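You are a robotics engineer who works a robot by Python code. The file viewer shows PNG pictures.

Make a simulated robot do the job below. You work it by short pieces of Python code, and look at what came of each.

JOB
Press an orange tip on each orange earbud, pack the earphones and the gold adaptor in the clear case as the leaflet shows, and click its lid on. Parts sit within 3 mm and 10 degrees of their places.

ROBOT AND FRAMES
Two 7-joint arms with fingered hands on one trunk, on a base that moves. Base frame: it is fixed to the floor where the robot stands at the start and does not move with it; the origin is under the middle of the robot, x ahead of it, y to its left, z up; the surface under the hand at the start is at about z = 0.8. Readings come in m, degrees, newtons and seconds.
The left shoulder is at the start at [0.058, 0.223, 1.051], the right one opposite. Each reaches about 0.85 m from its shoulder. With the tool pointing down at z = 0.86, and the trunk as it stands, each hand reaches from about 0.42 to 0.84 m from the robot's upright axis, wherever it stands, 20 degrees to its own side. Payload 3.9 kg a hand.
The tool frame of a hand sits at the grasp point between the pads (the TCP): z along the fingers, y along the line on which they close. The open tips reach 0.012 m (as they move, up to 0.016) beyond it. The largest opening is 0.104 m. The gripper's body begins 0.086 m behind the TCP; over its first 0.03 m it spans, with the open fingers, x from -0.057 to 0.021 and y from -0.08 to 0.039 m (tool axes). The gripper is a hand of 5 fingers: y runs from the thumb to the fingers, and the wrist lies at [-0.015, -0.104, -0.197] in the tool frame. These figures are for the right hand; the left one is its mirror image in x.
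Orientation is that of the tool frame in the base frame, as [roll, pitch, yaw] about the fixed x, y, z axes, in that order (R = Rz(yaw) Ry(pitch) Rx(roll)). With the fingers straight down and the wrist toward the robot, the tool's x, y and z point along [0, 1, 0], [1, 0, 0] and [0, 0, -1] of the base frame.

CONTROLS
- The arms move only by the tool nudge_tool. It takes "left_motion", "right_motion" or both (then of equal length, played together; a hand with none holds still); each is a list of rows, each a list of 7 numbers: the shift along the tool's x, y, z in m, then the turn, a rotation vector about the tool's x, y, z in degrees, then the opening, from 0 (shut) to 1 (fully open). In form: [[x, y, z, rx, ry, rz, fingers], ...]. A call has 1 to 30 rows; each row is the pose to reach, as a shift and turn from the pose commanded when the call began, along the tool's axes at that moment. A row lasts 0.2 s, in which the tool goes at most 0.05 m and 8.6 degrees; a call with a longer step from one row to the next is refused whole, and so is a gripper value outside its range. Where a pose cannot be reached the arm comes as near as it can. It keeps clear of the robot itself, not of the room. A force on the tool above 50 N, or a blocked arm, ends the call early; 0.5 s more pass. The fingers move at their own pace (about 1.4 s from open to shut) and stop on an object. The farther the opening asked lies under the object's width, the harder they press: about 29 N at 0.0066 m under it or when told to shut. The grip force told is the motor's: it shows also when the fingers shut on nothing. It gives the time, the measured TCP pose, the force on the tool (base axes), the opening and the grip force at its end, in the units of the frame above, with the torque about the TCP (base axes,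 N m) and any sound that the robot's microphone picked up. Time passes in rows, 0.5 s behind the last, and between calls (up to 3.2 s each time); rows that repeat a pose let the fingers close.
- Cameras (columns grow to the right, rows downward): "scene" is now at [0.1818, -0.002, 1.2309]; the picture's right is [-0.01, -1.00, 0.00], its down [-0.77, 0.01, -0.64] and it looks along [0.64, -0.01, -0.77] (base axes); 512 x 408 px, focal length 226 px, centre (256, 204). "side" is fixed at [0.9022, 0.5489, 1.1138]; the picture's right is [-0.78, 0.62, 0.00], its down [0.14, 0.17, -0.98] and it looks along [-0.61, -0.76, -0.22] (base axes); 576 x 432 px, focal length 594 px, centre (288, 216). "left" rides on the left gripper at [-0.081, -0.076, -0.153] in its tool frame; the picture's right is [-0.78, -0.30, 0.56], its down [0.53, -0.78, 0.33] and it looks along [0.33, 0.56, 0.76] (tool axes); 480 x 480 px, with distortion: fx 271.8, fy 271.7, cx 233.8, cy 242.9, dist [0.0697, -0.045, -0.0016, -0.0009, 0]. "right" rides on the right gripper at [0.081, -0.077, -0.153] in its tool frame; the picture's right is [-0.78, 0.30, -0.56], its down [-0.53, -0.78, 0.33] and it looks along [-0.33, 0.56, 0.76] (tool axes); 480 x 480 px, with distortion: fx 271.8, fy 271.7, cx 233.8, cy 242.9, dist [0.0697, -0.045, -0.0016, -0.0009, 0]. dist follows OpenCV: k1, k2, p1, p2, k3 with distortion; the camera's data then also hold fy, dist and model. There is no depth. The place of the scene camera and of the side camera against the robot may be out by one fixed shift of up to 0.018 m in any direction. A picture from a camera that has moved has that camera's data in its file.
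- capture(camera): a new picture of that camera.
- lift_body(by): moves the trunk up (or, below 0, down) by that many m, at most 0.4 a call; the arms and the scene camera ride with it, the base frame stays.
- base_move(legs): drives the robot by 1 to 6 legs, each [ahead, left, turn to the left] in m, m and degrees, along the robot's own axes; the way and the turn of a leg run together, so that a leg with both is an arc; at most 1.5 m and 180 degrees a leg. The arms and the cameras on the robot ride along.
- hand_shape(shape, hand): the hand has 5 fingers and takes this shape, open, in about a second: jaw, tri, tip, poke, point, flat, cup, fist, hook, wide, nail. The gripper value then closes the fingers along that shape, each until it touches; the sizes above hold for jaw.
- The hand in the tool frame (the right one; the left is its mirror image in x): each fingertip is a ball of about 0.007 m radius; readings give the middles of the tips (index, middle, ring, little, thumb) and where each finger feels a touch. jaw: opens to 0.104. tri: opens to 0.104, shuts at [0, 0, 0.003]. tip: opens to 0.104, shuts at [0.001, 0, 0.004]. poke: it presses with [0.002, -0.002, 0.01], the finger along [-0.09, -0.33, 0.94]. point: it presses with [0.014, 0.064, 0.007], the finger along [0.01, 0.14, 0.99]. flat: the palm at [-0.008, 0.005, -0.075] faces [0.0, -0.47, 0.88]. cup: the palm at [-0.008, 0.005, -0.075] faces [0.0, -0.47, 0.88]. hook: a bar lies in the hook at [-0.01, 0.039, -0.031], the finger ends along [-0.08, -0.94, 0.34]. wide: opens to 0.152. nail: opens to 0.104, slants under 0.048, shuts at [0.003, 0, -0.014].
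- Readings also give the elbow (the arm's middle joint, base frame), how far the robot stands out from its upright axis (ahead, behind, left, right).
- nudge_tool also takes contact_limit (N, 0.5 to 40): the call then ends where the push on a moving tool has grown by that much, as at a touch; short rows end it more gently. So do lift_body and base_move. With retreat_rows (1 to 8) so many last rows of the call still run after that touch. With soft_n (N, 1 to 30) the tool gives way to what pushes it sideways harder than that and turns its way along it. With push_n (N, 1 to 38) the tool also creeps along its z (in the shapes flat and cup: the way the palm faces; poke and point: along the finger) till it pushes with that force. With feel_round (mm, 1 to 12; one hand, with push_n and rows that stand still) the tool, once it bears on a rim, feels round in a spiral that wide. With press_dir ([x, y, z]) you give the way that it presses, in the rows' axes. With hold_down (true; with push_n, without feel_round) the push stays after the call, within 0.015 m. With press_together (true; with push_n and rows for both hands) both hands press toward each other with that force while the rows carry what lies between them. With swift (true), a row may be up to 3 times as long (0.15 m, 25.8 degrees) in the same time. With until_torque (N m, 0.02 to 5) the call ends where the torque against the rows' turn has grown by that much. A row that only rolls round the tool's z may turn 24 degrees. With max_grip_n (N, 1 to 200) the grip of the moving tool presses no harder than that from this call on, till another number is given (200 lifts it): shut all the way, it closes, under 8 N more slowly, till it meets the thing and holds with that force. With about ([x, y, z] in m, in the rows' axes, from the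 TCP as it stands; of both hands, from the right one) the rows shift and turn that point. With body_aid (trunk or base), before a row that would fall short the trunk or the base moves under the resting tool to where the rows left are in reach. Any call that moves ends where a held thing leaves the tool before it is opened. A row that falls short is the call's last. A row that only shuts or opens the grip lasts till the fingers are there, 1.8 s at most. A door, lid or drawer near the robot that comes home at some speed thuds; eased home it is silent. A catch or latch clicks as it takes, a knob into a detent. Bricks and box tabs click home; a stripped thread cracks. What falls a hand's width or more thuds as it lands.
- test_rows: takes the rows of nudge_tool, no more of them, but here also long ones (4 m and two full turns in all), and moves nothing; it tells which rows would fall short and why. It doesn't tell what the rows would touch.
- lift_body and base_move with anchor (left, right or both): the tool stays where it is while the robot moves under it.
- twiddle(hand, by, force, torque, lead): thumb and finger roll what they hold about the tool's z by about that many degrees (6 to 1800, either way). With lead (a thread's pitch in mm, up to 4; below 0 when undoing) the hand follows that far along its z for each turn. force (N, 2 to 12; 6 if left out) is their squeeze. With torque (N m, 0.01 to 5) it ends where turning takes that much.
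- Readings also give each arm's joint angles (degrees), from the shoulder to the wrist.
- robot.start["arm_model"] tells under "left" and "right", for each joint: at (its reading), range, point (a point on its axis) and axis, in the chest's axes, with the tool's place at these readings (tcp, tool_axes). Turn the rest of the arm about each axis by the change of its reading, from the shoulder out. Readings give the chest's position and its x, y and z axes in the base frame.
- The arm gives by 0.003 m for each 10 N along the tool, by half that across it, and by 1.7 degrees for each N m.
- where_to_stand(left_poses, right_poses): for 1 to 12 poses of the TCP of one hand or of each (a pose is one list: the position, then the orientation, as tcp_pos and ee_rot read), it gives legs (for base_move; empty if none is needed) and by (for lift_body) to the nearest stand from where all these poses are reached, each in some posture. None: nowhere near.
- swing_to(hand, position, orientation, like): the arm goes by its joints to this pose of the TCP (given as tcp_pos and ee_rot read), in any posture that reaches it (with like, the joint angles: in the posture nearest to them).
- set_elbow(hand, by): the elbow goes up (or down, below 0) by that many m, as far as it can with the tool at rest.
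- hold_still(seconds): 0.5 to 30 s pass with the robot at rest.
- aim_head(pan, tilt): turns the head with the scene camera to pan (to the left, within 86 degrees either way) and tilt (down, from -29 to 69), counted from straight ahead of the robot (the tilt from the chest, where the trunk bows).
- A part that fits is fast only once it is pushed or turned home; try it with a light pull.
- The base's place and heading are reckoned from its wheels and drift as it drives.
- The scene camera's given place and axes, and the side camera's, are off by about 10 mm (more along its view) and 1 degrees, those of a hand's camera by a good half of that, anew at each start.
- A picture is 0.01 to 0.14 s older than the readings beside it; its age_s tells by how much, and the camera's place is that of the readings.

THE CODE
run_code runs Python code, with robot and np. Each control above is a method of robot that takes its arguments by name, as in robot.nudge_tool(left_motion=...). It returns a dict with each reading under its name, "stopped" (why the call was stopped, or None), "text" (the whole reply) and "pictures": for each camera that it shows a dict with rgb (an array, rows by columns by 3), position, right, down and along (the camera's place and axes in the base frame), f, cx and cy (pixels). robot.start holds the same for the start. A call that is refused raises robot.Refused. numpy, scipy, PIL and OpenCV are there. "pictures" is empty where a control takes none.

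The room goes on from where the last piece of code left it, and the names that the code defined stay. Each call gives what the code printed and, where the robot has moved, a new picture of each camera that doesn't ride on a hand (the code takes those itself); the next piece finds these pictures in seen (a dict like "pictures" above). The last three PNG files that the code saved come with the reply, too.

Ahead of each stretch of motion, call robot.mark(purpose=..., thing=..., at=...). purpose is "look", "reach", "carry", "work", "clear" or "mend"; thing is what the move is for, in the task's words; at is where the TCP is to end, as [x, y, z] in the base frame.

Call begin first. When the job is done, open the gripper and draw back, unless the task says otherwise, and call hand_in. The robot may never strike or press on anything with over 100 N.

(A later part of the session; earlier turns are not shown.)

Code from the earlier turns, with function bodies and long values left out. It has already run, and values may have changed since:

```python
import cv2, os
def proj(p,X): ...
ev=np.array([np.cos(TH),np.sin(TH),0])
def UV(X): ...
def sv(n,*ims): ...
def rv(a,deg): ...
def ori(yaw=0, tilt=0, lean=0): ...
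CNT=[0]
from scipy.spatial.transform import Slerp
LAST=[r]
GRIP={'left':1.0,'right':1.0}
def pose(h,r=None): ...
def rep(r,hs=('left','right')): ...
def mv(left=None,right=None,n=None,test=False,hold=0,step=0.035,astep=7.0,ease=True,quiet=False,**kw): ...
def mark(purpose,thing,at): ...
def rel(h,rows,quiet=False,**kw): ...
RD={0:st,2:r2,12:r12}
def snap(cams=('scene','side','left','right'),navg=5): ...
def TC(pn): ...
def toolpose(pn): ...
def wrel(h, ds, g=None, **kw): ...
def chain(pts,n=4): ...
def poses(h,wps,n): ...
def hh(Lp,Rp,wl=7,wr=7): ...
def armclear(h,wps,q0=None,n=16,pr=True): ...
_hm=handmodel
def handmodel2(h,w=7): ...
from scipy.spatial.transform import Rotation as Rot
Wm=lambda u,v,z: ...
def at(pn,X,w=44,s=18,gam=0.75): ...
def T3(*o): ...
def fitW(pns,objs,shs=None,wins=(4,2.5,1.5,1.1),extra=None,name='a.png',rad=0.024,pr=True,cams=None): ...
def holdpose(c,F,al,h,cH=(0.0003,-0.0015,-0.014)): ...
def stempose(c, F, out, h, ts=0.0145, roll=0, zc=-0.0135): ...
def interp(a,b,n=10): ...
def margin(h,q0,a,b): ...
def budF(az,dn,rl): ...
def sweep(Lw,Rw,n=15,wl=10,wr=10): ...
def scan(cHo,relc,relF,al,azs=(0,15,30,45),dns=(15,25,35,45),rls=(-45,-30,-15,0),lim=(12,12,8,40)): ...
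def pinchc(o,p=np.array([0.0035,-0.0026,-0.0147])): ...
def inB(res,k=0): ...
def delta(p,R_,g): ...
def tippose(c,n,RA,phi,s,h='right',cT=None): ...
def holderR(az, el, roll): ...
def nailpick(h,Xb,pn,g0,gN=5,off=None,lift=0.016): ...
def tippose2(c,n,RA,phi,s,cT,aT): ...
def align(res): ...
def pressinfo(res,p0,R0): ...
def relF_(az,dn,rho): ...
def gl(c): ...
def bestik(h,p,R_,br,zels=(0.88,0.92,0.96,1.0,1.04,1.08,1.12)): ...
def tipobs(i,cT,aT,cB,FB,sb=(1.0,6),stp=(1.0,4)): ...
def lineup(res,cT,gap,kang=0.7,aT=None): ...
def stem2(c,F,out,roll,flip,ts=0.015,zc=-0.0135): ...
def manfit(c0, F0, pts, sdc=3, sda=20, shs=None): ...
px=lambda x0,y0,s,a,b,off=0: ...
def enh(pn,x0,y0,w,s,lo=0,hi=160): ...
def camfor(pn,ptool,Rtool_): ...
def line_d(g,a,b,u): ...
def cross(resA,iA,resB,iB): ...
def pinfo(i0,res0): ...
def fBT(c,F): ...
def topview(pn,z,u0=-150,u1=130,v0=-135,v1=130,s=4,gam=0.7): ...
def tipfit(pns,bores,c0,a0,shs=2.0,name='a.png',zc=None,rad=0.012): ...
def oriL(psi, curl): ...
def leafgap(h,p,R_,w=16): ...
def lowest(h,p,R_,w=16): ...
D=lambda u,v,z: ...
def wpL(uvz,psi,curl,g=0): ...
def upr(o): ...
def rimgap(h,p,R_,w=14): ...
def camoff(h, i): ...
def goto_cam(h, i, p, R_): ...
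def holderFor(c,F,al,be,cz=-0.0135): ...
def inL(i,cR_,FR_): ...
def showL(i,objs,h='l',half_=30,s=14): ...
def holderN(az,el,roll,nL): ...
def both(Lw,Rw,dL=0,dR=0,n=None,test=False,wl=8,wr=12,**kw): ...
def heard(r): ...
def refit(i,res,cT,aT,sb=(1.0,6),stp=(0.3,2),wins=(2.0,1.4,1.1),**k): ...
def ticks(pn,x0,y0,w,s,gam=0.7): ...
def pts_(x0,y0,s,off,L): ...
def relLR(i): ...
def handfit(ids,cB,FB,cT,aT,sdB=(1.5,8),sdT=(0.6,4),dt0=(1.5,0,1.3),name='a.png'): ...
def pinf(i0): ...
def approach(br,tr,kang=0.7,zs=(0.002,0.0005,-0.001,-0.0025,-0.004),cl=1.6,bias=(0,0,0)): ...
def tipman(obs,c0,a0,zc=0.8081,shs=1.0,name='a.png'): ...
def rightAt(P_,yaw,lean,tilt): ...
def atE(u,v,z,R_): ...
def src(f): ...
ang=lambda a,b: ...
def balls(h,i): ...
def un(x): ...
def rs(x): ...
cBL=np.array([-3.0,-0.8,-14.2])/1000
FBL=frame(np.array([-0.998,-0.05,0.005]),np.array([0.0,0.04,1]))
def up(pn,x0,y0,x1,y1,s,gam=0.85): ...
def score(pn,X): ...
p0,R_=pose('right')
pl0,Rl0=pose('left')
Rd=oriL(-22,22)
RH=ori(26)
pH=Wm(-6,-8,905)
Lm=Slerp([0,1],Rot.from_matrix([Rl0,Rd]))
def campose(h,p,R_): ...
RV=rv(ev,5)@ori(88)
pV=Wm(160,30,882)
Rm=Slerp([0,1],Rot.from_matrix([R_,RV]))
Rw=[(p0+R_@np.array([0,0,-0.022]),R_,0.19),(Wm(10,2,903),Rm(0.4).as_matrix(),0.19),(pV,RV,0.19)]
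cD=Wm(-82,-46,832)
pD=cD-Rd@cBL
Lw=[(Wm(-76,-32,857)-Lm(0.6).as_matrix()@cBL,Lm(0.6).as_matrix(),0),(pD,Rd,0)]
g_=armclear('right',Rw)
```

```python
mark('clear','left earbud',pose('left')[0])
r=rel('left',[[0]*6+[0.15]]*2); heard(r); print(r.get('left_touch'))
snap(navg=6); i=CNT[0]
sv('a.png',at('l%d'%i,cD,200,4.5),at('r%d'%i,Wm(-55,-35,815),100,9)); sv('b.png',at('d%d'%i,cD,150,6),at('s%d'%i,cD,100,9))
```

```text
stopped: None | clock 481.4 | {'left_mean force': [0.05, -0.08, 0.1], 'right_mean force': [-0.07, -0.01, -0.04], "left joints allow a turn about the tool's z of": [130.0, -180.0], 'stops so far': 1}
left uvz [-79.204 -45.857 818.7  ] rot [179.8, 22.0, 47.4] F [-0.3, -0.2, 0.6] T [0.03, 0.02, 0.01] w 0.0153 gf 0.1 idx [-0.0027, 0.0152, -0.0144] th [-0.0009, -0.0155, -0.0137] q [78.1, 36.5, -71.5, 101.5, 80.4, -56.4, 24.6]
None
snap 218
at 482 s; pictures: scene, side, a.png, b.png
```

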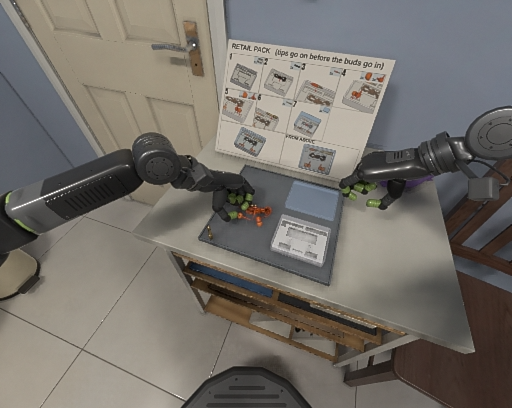

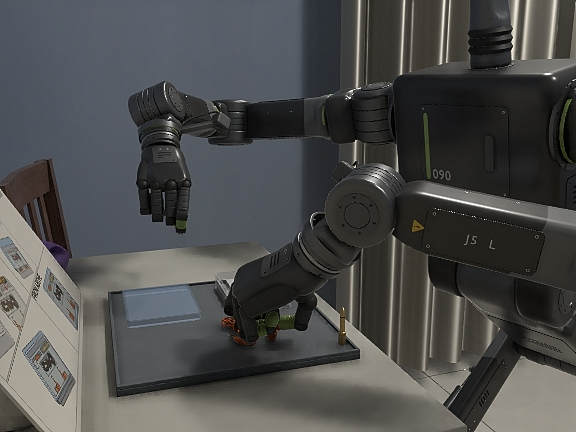

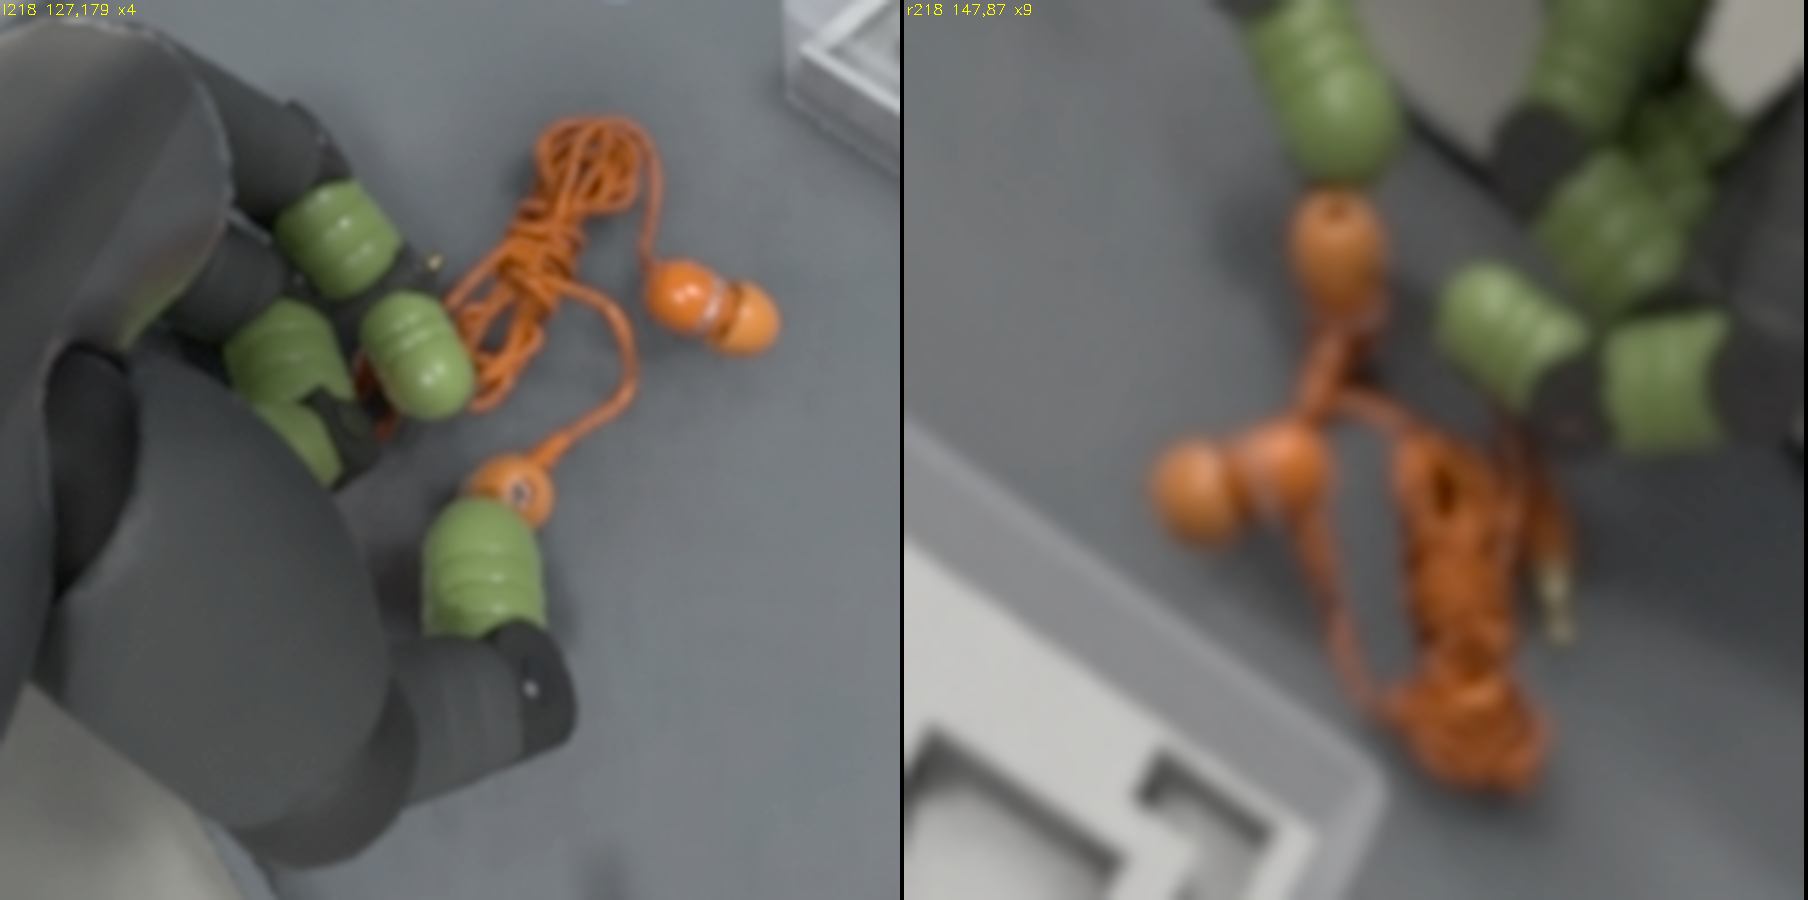

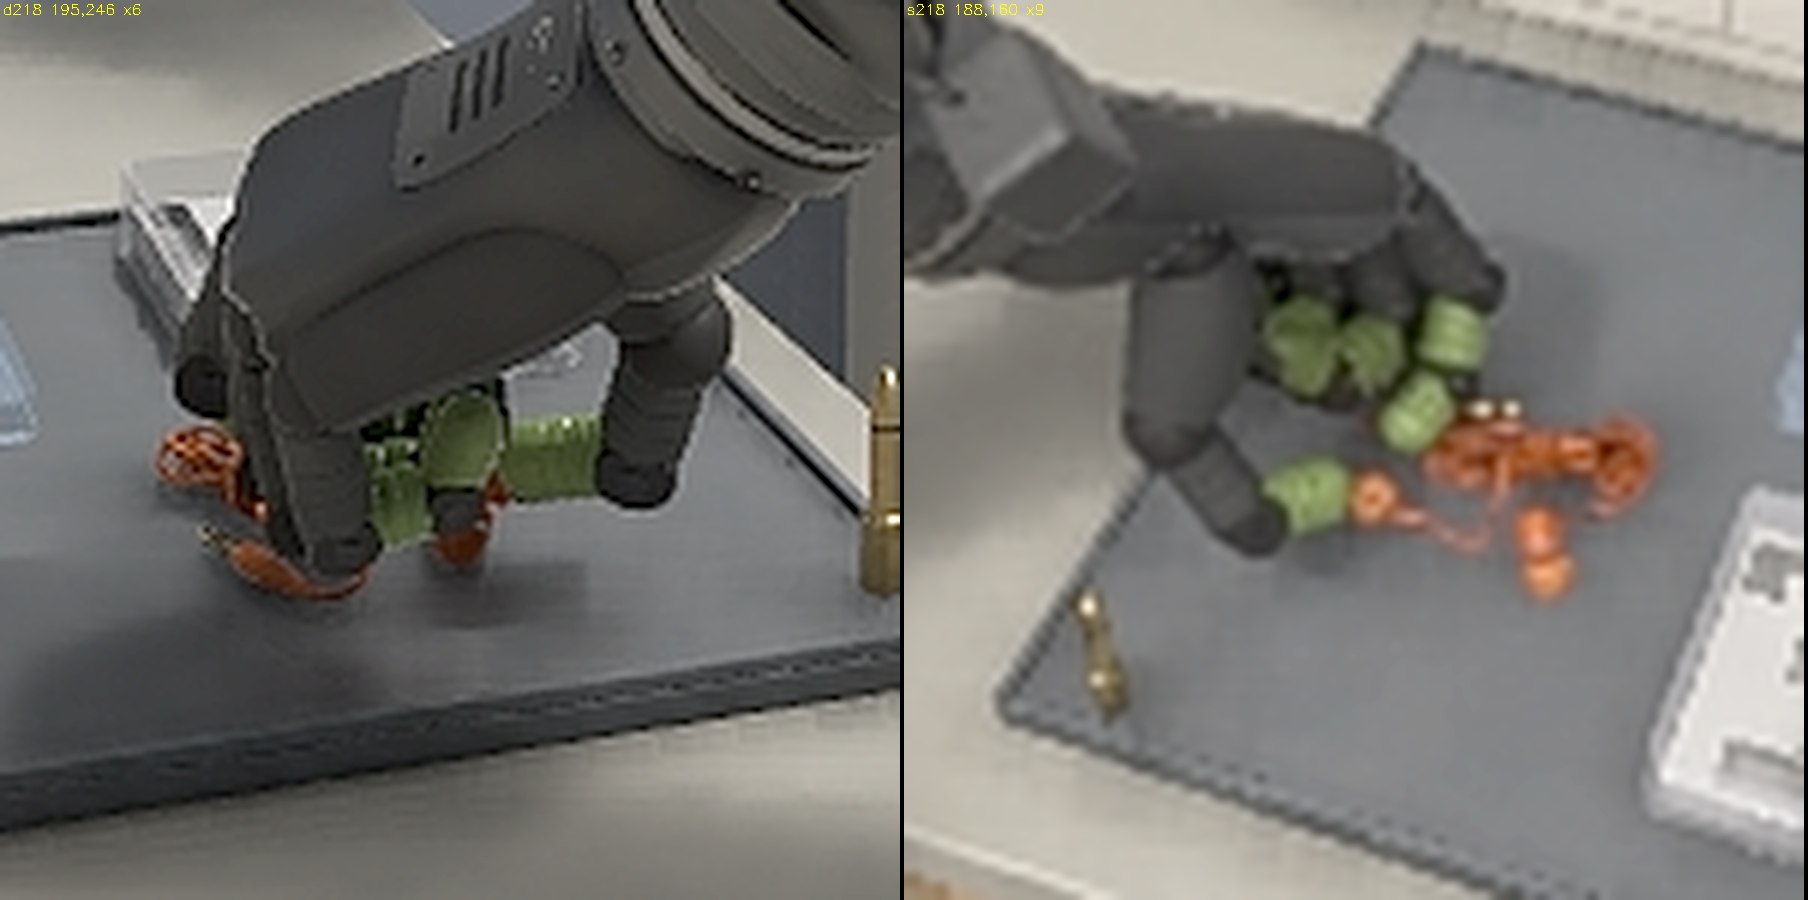

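```python
sv('a.png',topview('l218',815,-100,0,-70,20,9),topview('r218',815,-100,0,-70,20,9))
sv('b.png',topview('r218',819.5,0,135,-115,-5,12))
```

```text
at 482 s; pictures: a.png, b.png
```

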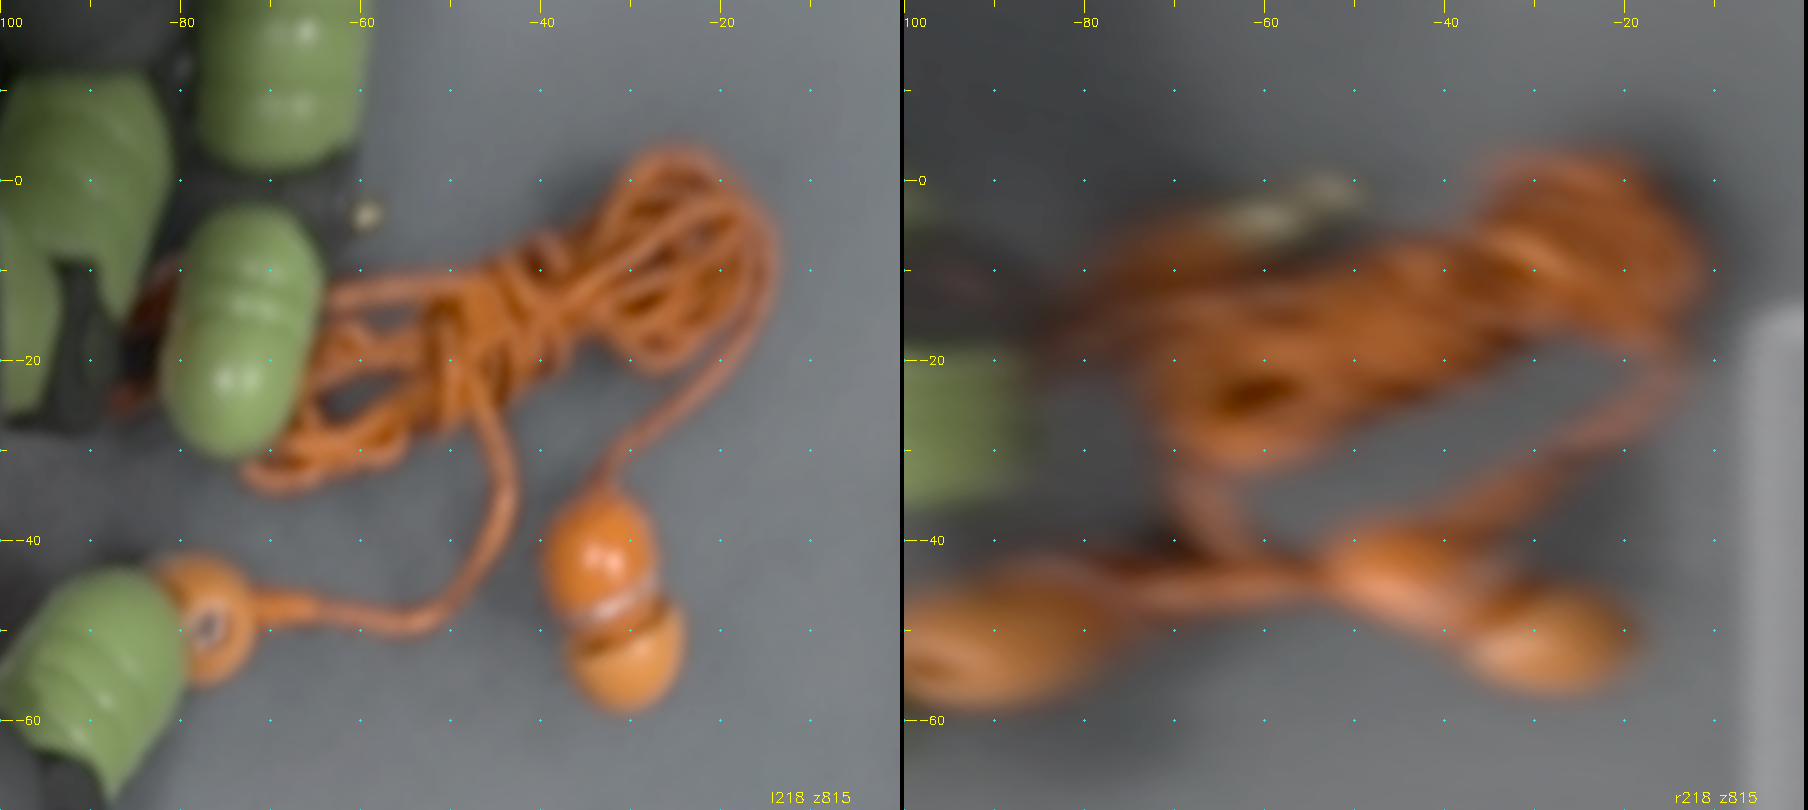

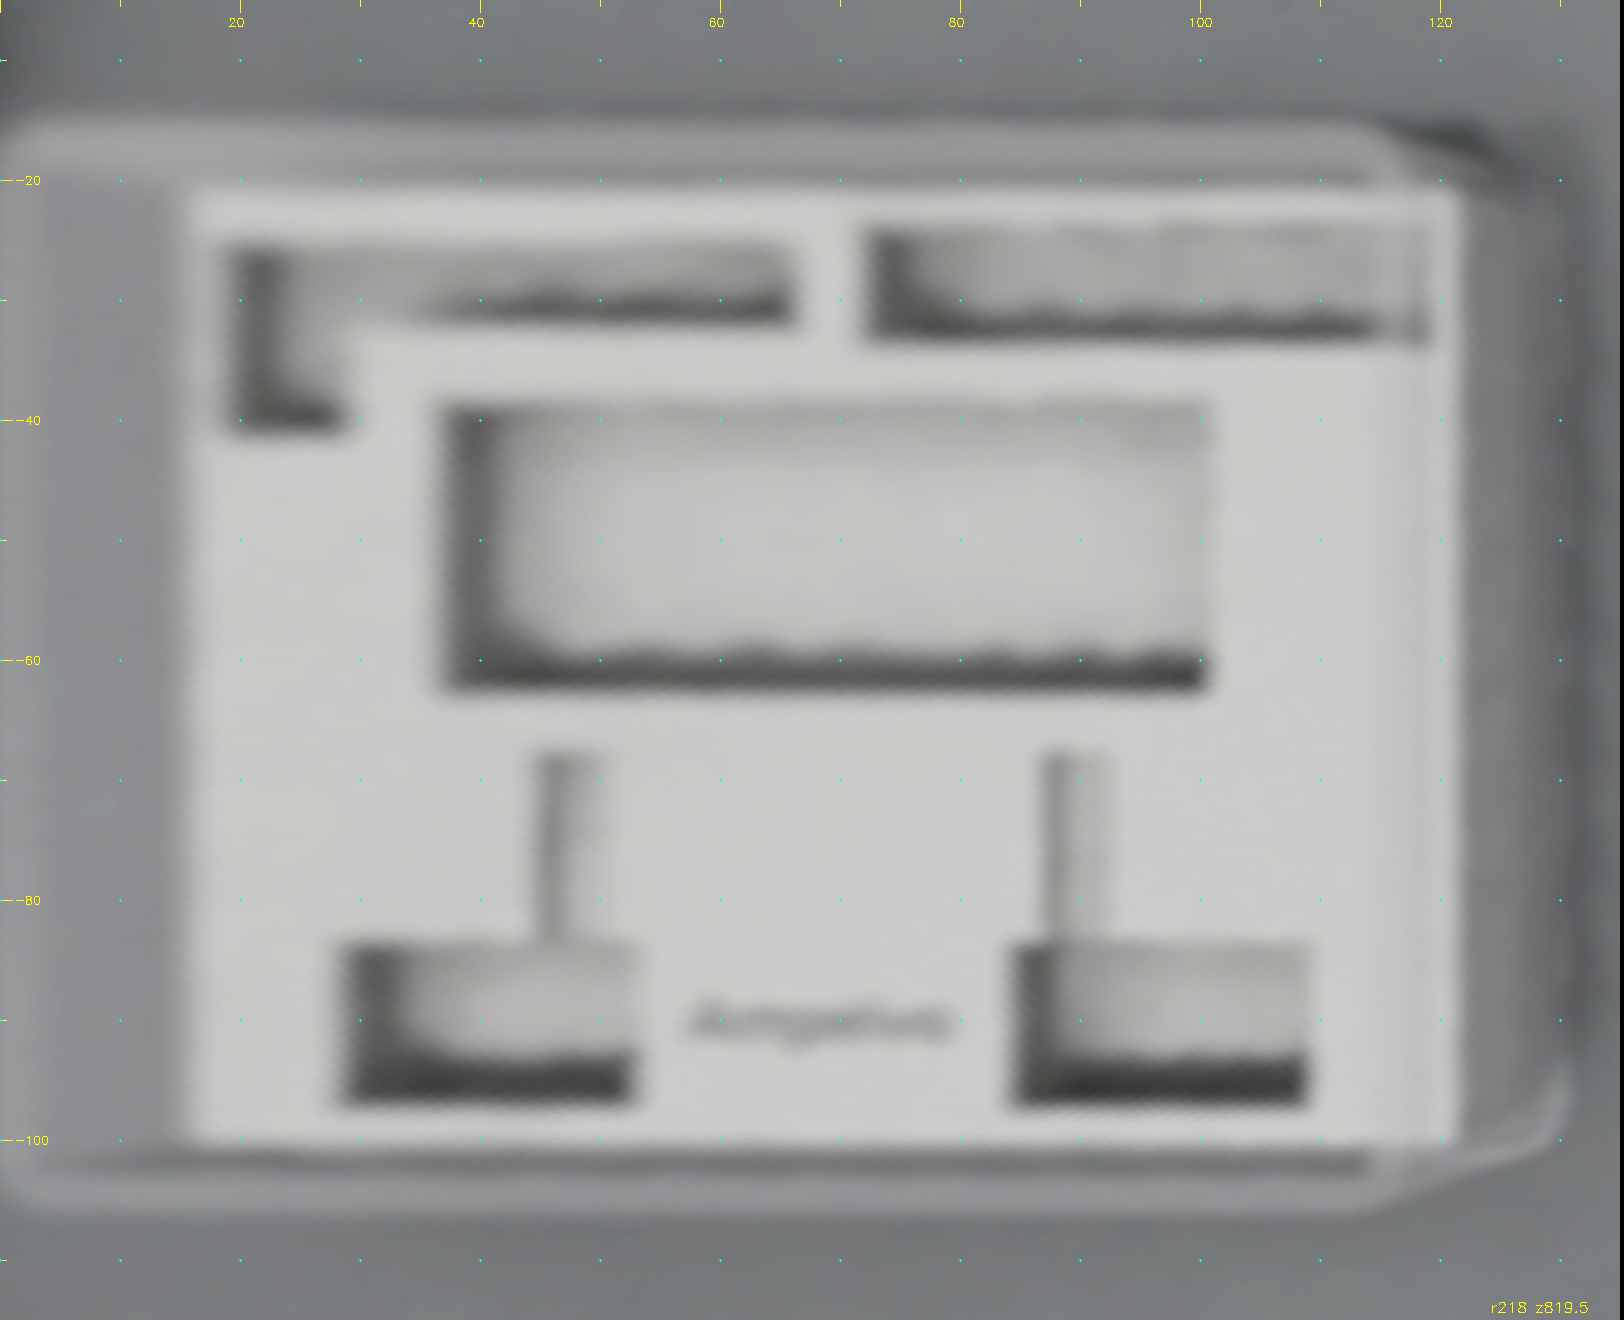

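```python
def tipmodel(h,w):
    o=w/2; G_=_hm(h,7); sg=-1 if h=='left' else 1
    f=lambda v:np.array(v,float)/1000*[sg,1,1,1]
    G_['index']=f(chain([(0,7+o,4,7),(0,15+o,-8,8),(2,21+o*.8,-30,9),(6,30,-80,11)]))
    G_['thumb']=f(chain([(0,-7.5-o,3,7.5),(0,-13-o,-12,9),(1,-24-o*.7,-45,12),(5,-40,-85,18)]))
    return G_
SHP={'left':'nail','right':'nail'}
def placed(h,p,R,w=7): return {k:np.c_[p+v[:,:3]@R.T,v[:,3]] for k,v in (handmodel2(h,w) if SHP[h]=='nail' else tipmodel(h,w)).items()}
p0,R_=pose('left'); RHk=ori(12); pH=Wm(-44,-15,862); Lm=Slerp([0,1],Rot.from_matrix([R_,RHk]))
Lw=[(p0+D(-2,0,18),R_,0.2),(Wm(-64,-32,856),Lm(0.5).as_matrix(),0.35),(pH,RHk,0.5)]
armclear('left',Lw); sweep(Lw,None)
mark('reach','earphones',Wm(-43.5,-15,820))
r=mv(left=Lw); heard(r)
r=robot.hand_shape(shape='tip',hand='left'); LAST[0]=r; GRIP['left']=1.0; SHP['left']='tip'; rep(r,['left'])
snap(navg=6); i=CNT[0]
sv('a.png',topview('l%d'%i,815,-100,0,-70,20,9),topview('r%d'%i,815,-100,0,-70,20,9))
sv('b.png',at('d%d'%i,Wm(-45,-20,820),100,9),at('l%d'%i,Wm(-45,-20,815),150,6))
```

```text
left forearm-table min 134 (row 0) end 172 | margin min 25 end 25 | elbow z end 1.018 [ 93.  16. -81. 104.  49. -90.  76.]
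hands [182, 180, 178, 176, 173, 171, 168, 166, 163, 154, 142, 130, 119, 110, 102] Lcam-Rpalm
env [26, 35, 38, 41, 44, 47, 51, 54, 55, 56, 57, 58, 59, 60, 60]
stopped: None | clock 483.8 | {"left joints allow a turn about the tool's z of": [170.0, -130.0], 'stops so far': 1}
left uvz [-42.636 -15.042 861.3  ] rot [-179.6, -0.1, 81.1] F [-0.3, 0.2, 0.6] T [0.05, 0.0, -0.01] w 0.0515 gf 0.1 idx [-0.0004, 0.0336, -0.0107] th [-0.0004, -0.0336, -0.0122] q [92.7, 16.6, -81.2, 104.2, 49.6, -89.4, 75.4]
stopped: None | clock 484.7 | {'stops so far': 1}
left uvz [-43.01  -15.183 861.2  ] rot [-179.6, -0.1, 81.0] F [0.8, -0.6, -0.1] T [-0.04, -0.01, 0.05] w 0.0969 gf 0.0 idx [-0.0009, 0.0576, 0.0026] th [0.0006, -0.0581, 0.0019] q [92.7, 16.6, -81.3, 104.2, 49.6, -89.4, 75.3]
snap 219
at 485 s; pictures: scene, side, a.png, b.png
```

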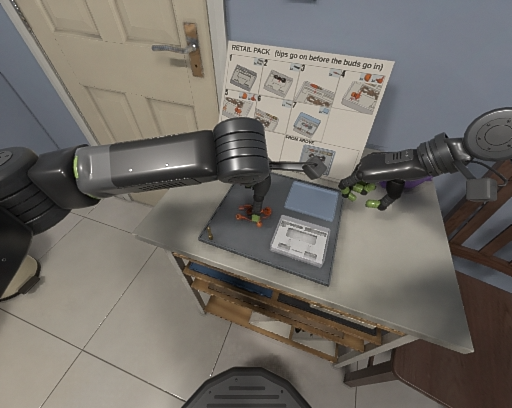

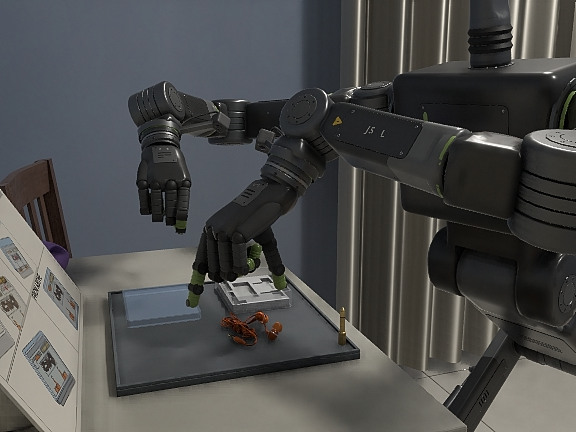

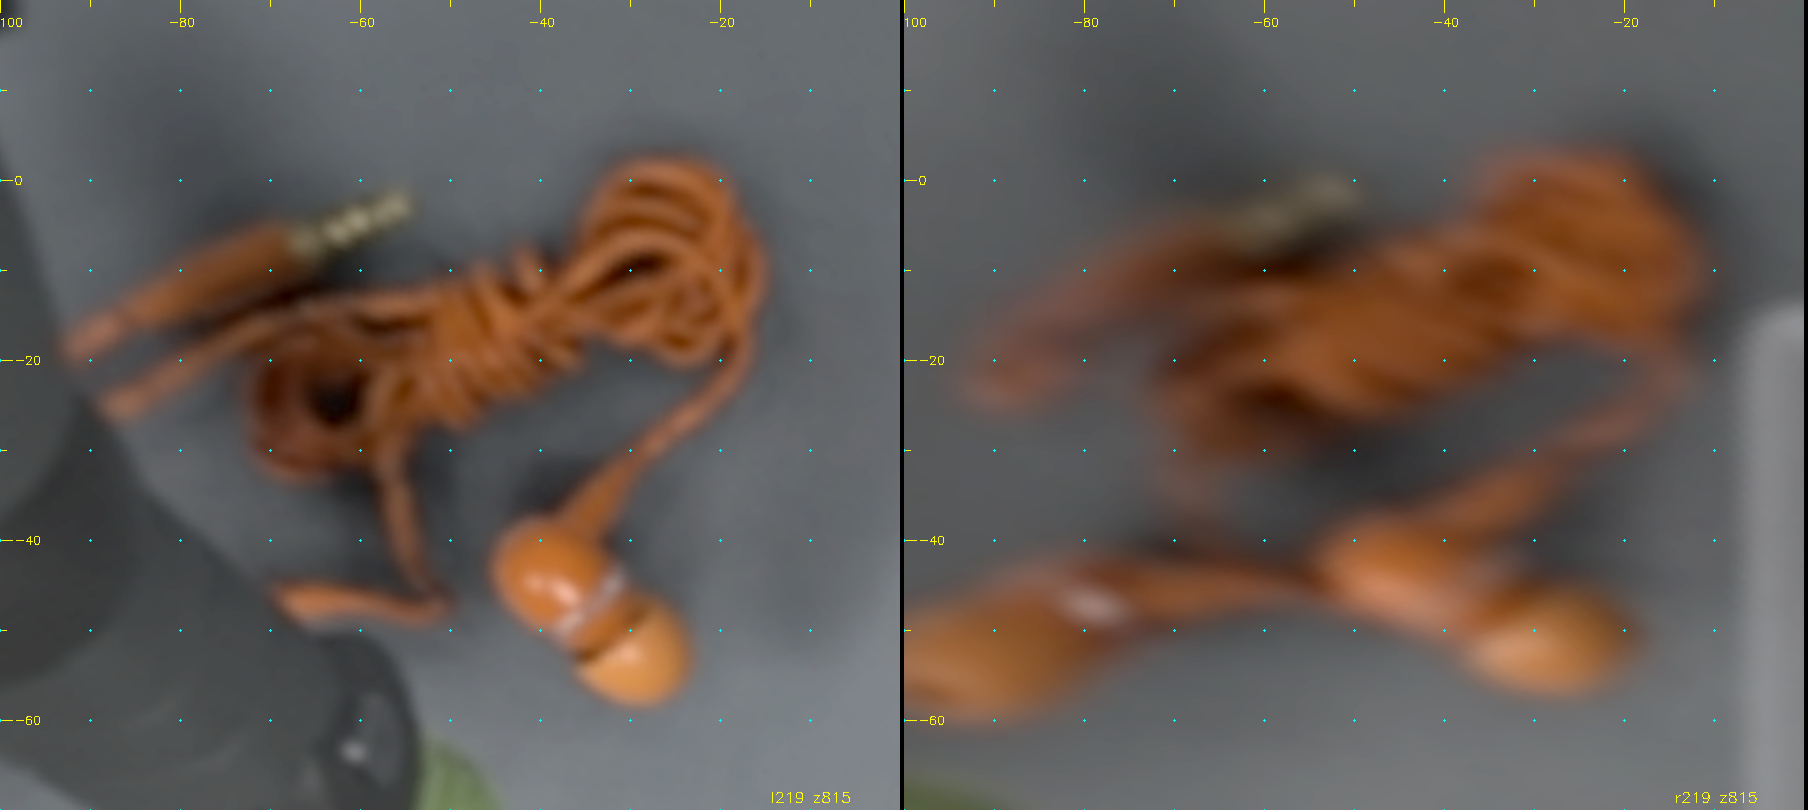

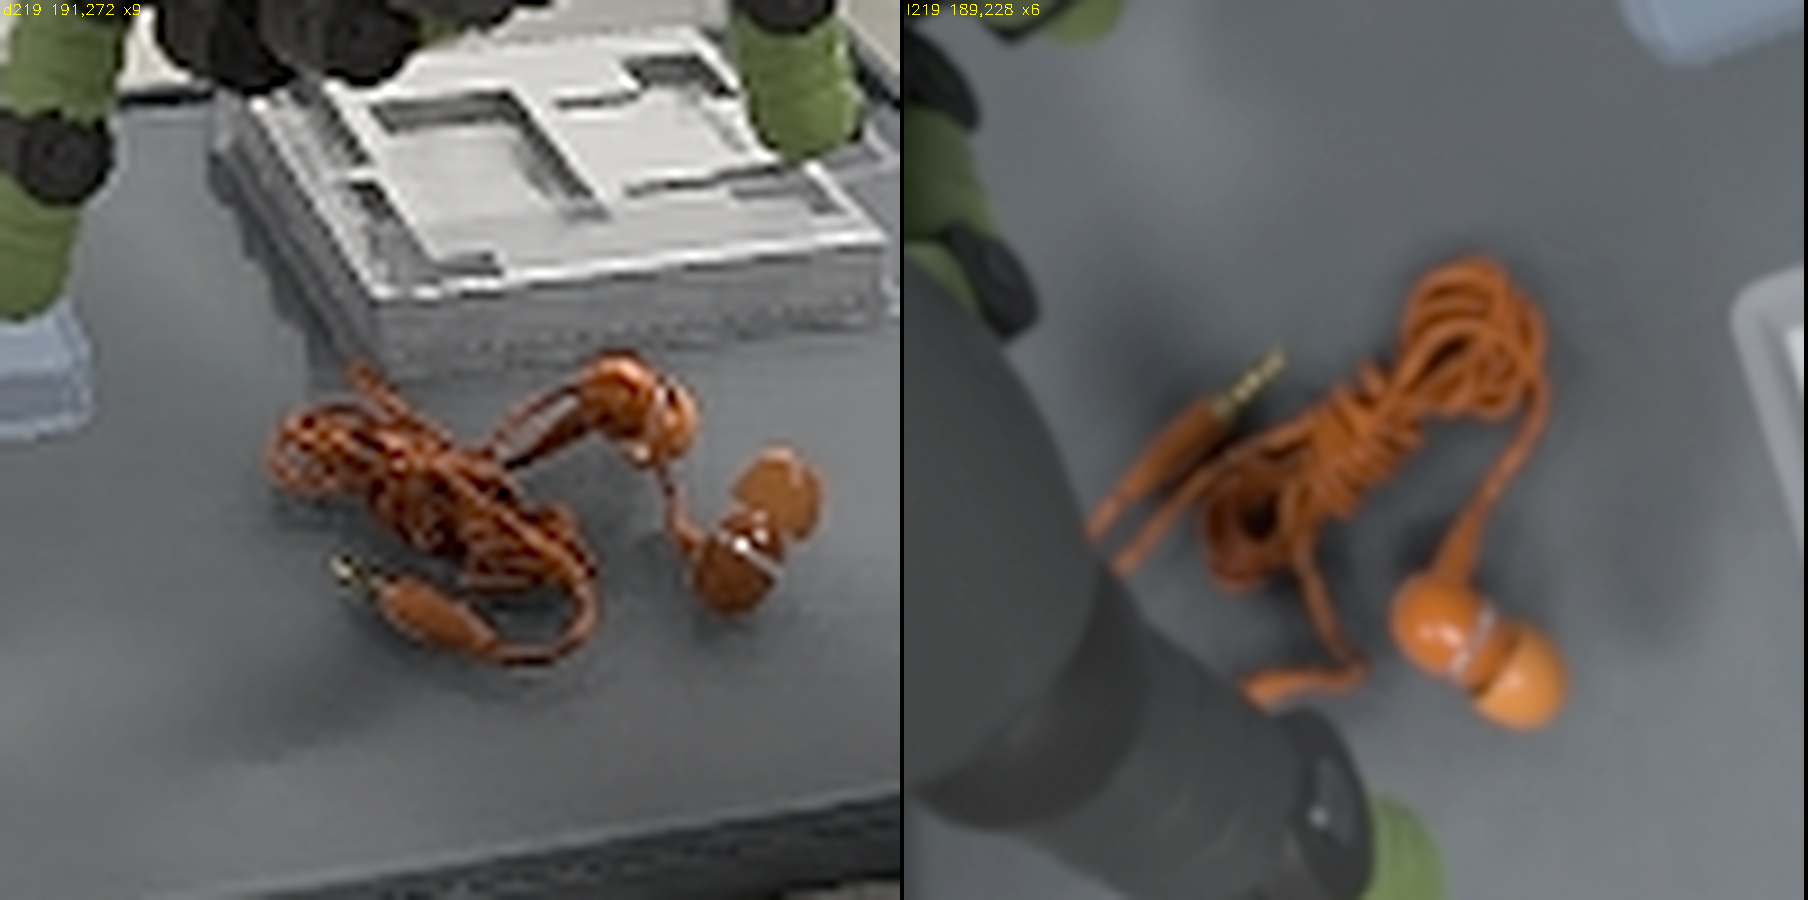

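```python
pG=Wm(-43.6,-15.4,819.5)
p1,R1=goto_cam('left',219,pG+D(0,0,18),RHk)
r=mv(left=[(p1,R1,0.18)],n=6); heard(r)
snap(navg=6); i=CNT[0]
pc,Rc=toolpose('l%d'%i); print(UV(pc)*1000,RD[i]['left_fingertips'])
def marks(pn,z,u0,u1,v0,v1,s,pts,rad=7):
    im=topview(pn,z,u0,u1,v0,v1,s)
    for X in pts:
        U=UV(X)*1000; cv2.circle(im,(int((U[0]-u0)*s),int((v1-U[1])*s)),int(rad*s),(0,255,255),1,cv2.LINE_AA)
    return im
ft=[pc+Rc@np.array(RD[i]['left_fingertips'][k]) for k in (0,4)]
sv('a.png',marks('l%d'%i,815,-100,0,-70,20,9,ft),marks('r%d'%i,815,-100,0,-70,20,9,ft))
sv('b.png',at('d%d'%i,Wm(-45,-20,820),100,9))
```

```text
stopped: None | clock 486.5 | {'left_touch': [None, None, None, None, [0.002, -0.0281, 0.0124]], "left joints allow a turn about the tool's z of": [180.0, -130.0], 'stops so far': 1}
left uvz [-43.715 -14.167 837.7  ] rot [179.9, 0.2, 81.0] F [0.8, 0.3, 0.6] T [-0.01, -0.02, 0.01] w 0.032 gf 6.4 idx [0.0005, 0.0212, 0.0039] th [-0.0011, -0.0256, 0.0025] q [90.8, 17.2, -83.6, 104.5, 46.7, -86.9, 76.7]
snap 220
[-42.87  -16.124 835.649] [[0.0005, 0.0212, 0.0039], [0.0078, -0.0048, -0.0471], [0.0246, -0.0071, -0.0556], [0.0369, -0.0084, -0.0621], [-0.0011, -0.0256, 0.0025]]
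at 487 s; pictures: scene, side, a.png, b.png
```

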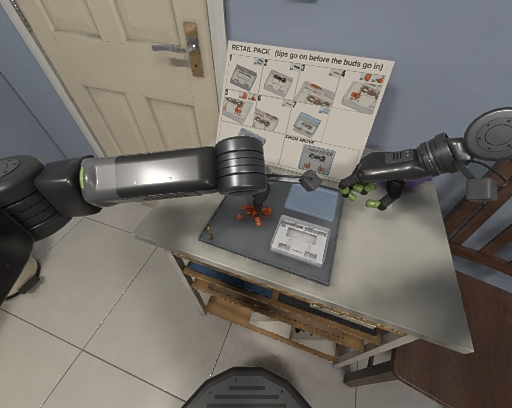

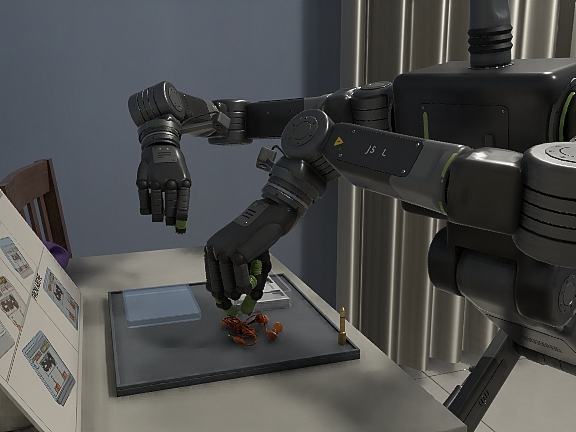

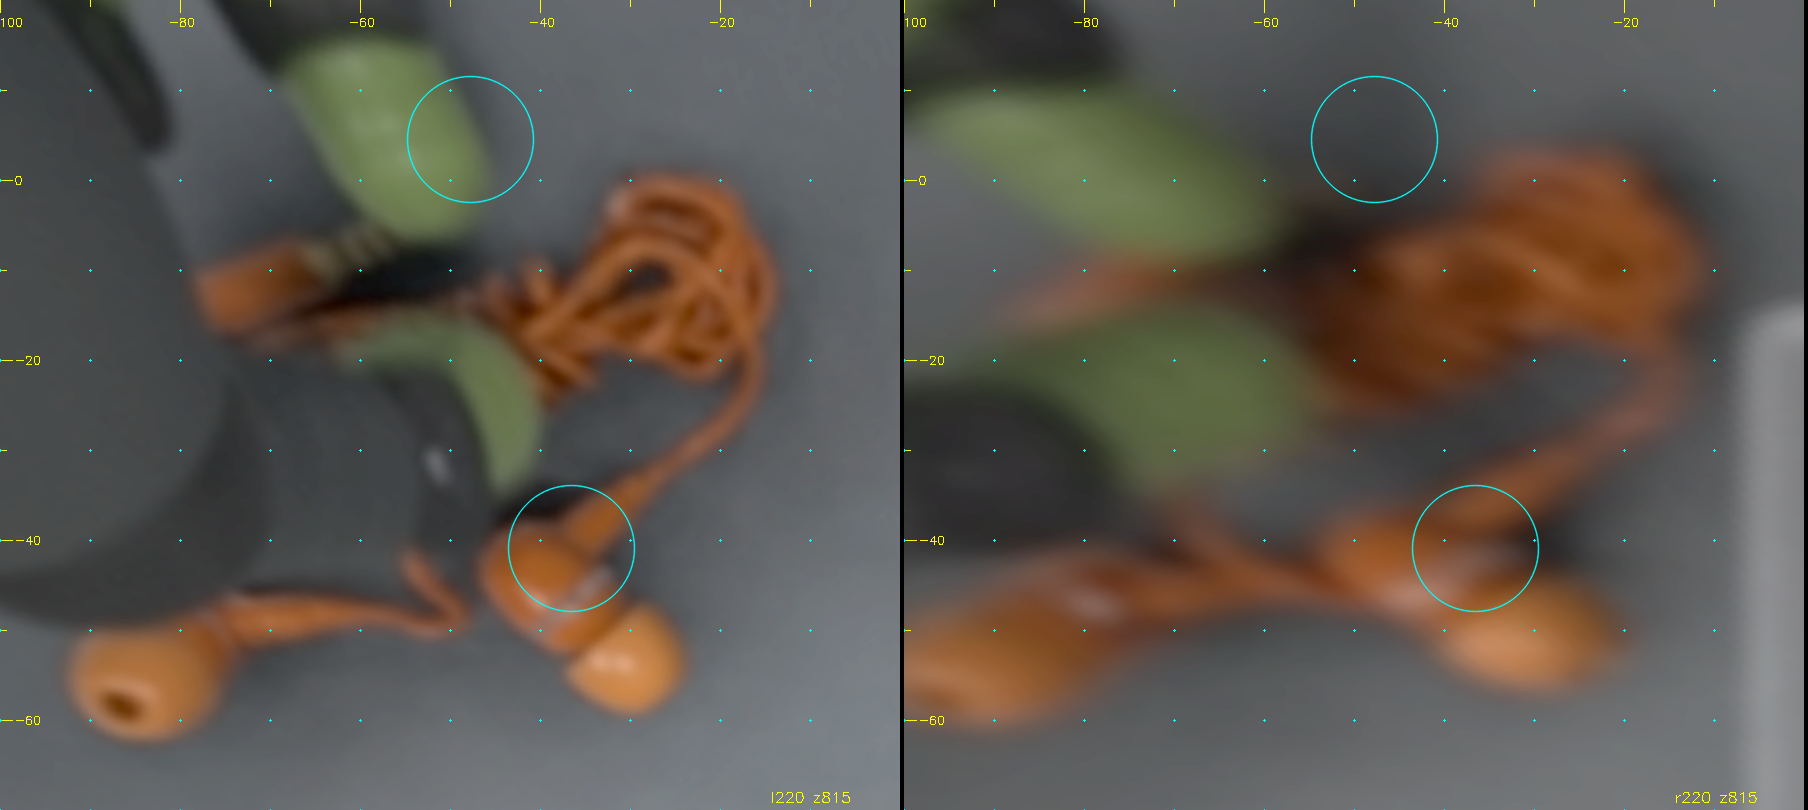

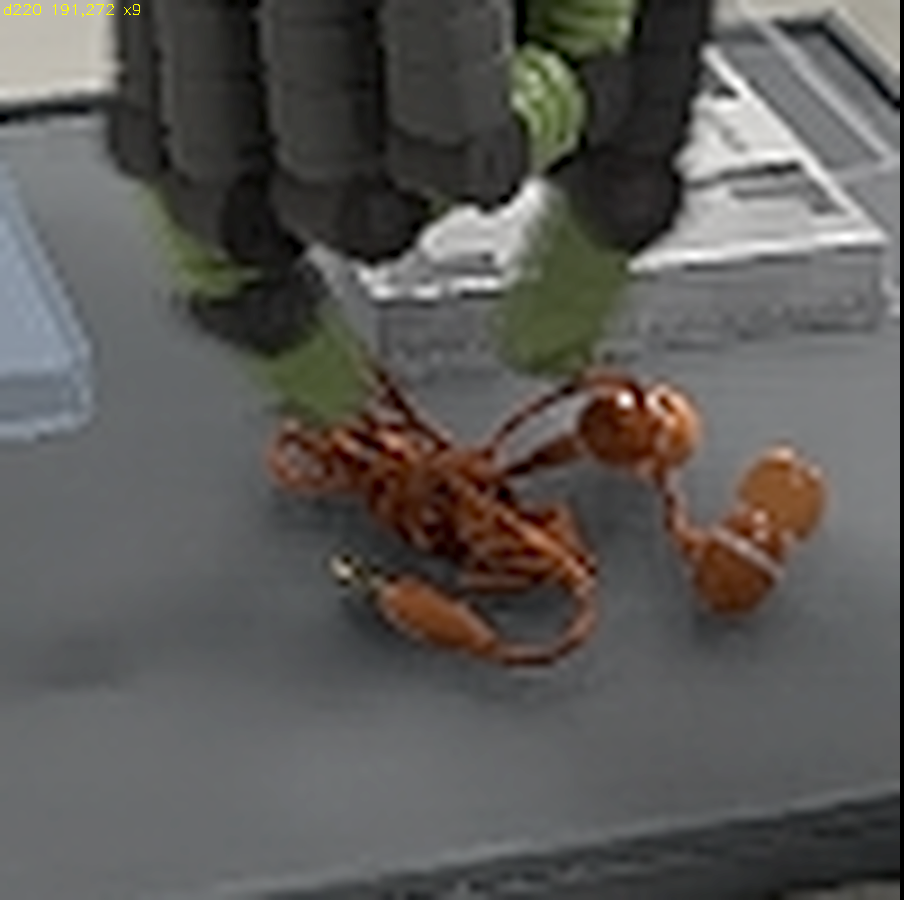

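```python
r=wrel('left',[D(0,0,-5),D(0,0,-10),D(0,0,-14),D(0,0,-17.5)],g=0.18,contact_limit=2.5); heard(r); print(r.get('left_touch'))
snap(navg=6); i=CNT[0]
pc,Rc=toolpose('l%d'%i); print(UV(pc)*1000,RD[i]['left_fingertips'])
ft=[pc+Rc@np.array(RD[i]['left_fingertips'][k]) for k in (0,4)]
sv('a.png',marks('l%d'%i,815,-100,0,-70,20,9,ft),marks('r%d'%i,815,-100,0,-70,20,9,ft))
sv('b.png',at('d%d'%i,Wm(-45,-20,820),100,9))
```

```text
stopped: stopped in row 4 (left hand): the force on the tool changed by as much as was asked; the commanded pose now lies on the row's line, as far along as the tool got | clock 489.3 | {'left_touch': [None, None, None, None, [-0.0029, -0.0205, 0.0122]], "left joints allow a turn about the tool's z of": [200.0, -130.0], 'stops so far': 1, 'stopped in row 4 (left hand)': "the force on the tool changed by as much as was asked; the commanded pose now lies on the row's line, as far along as the tool got"}
left uvz [-44.18  -15.198 820.1  ] rot [180.0, 0.2, 81.0] F [-0.3, 0.2, 0.4] T [0.02, 0.03, -0.01] w 0.0182 gf 0.0 idx [0.0008, 0.0156, 0.0032] th [0.0003, -0.0169, 0.0032] q [89.1, 17.3, -84.6, 104.3, 44.7, -85.8, 77.2]
[None, None, None, None, [-0.0029, -0.0205, 0.0122]]
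snap 221
[-43.753 -14.434 821.142] [[0.0008, 0.0156, 0.0032], [0.0092, -0.0032, -0.0468], [0.0246, -0.0071, -0.0556], [0.0355, -0.009, -0.0627], [0.0003, -0.0169, 0.0032]]
at 489 s; pictures: scene, side, a.png, b.png
```

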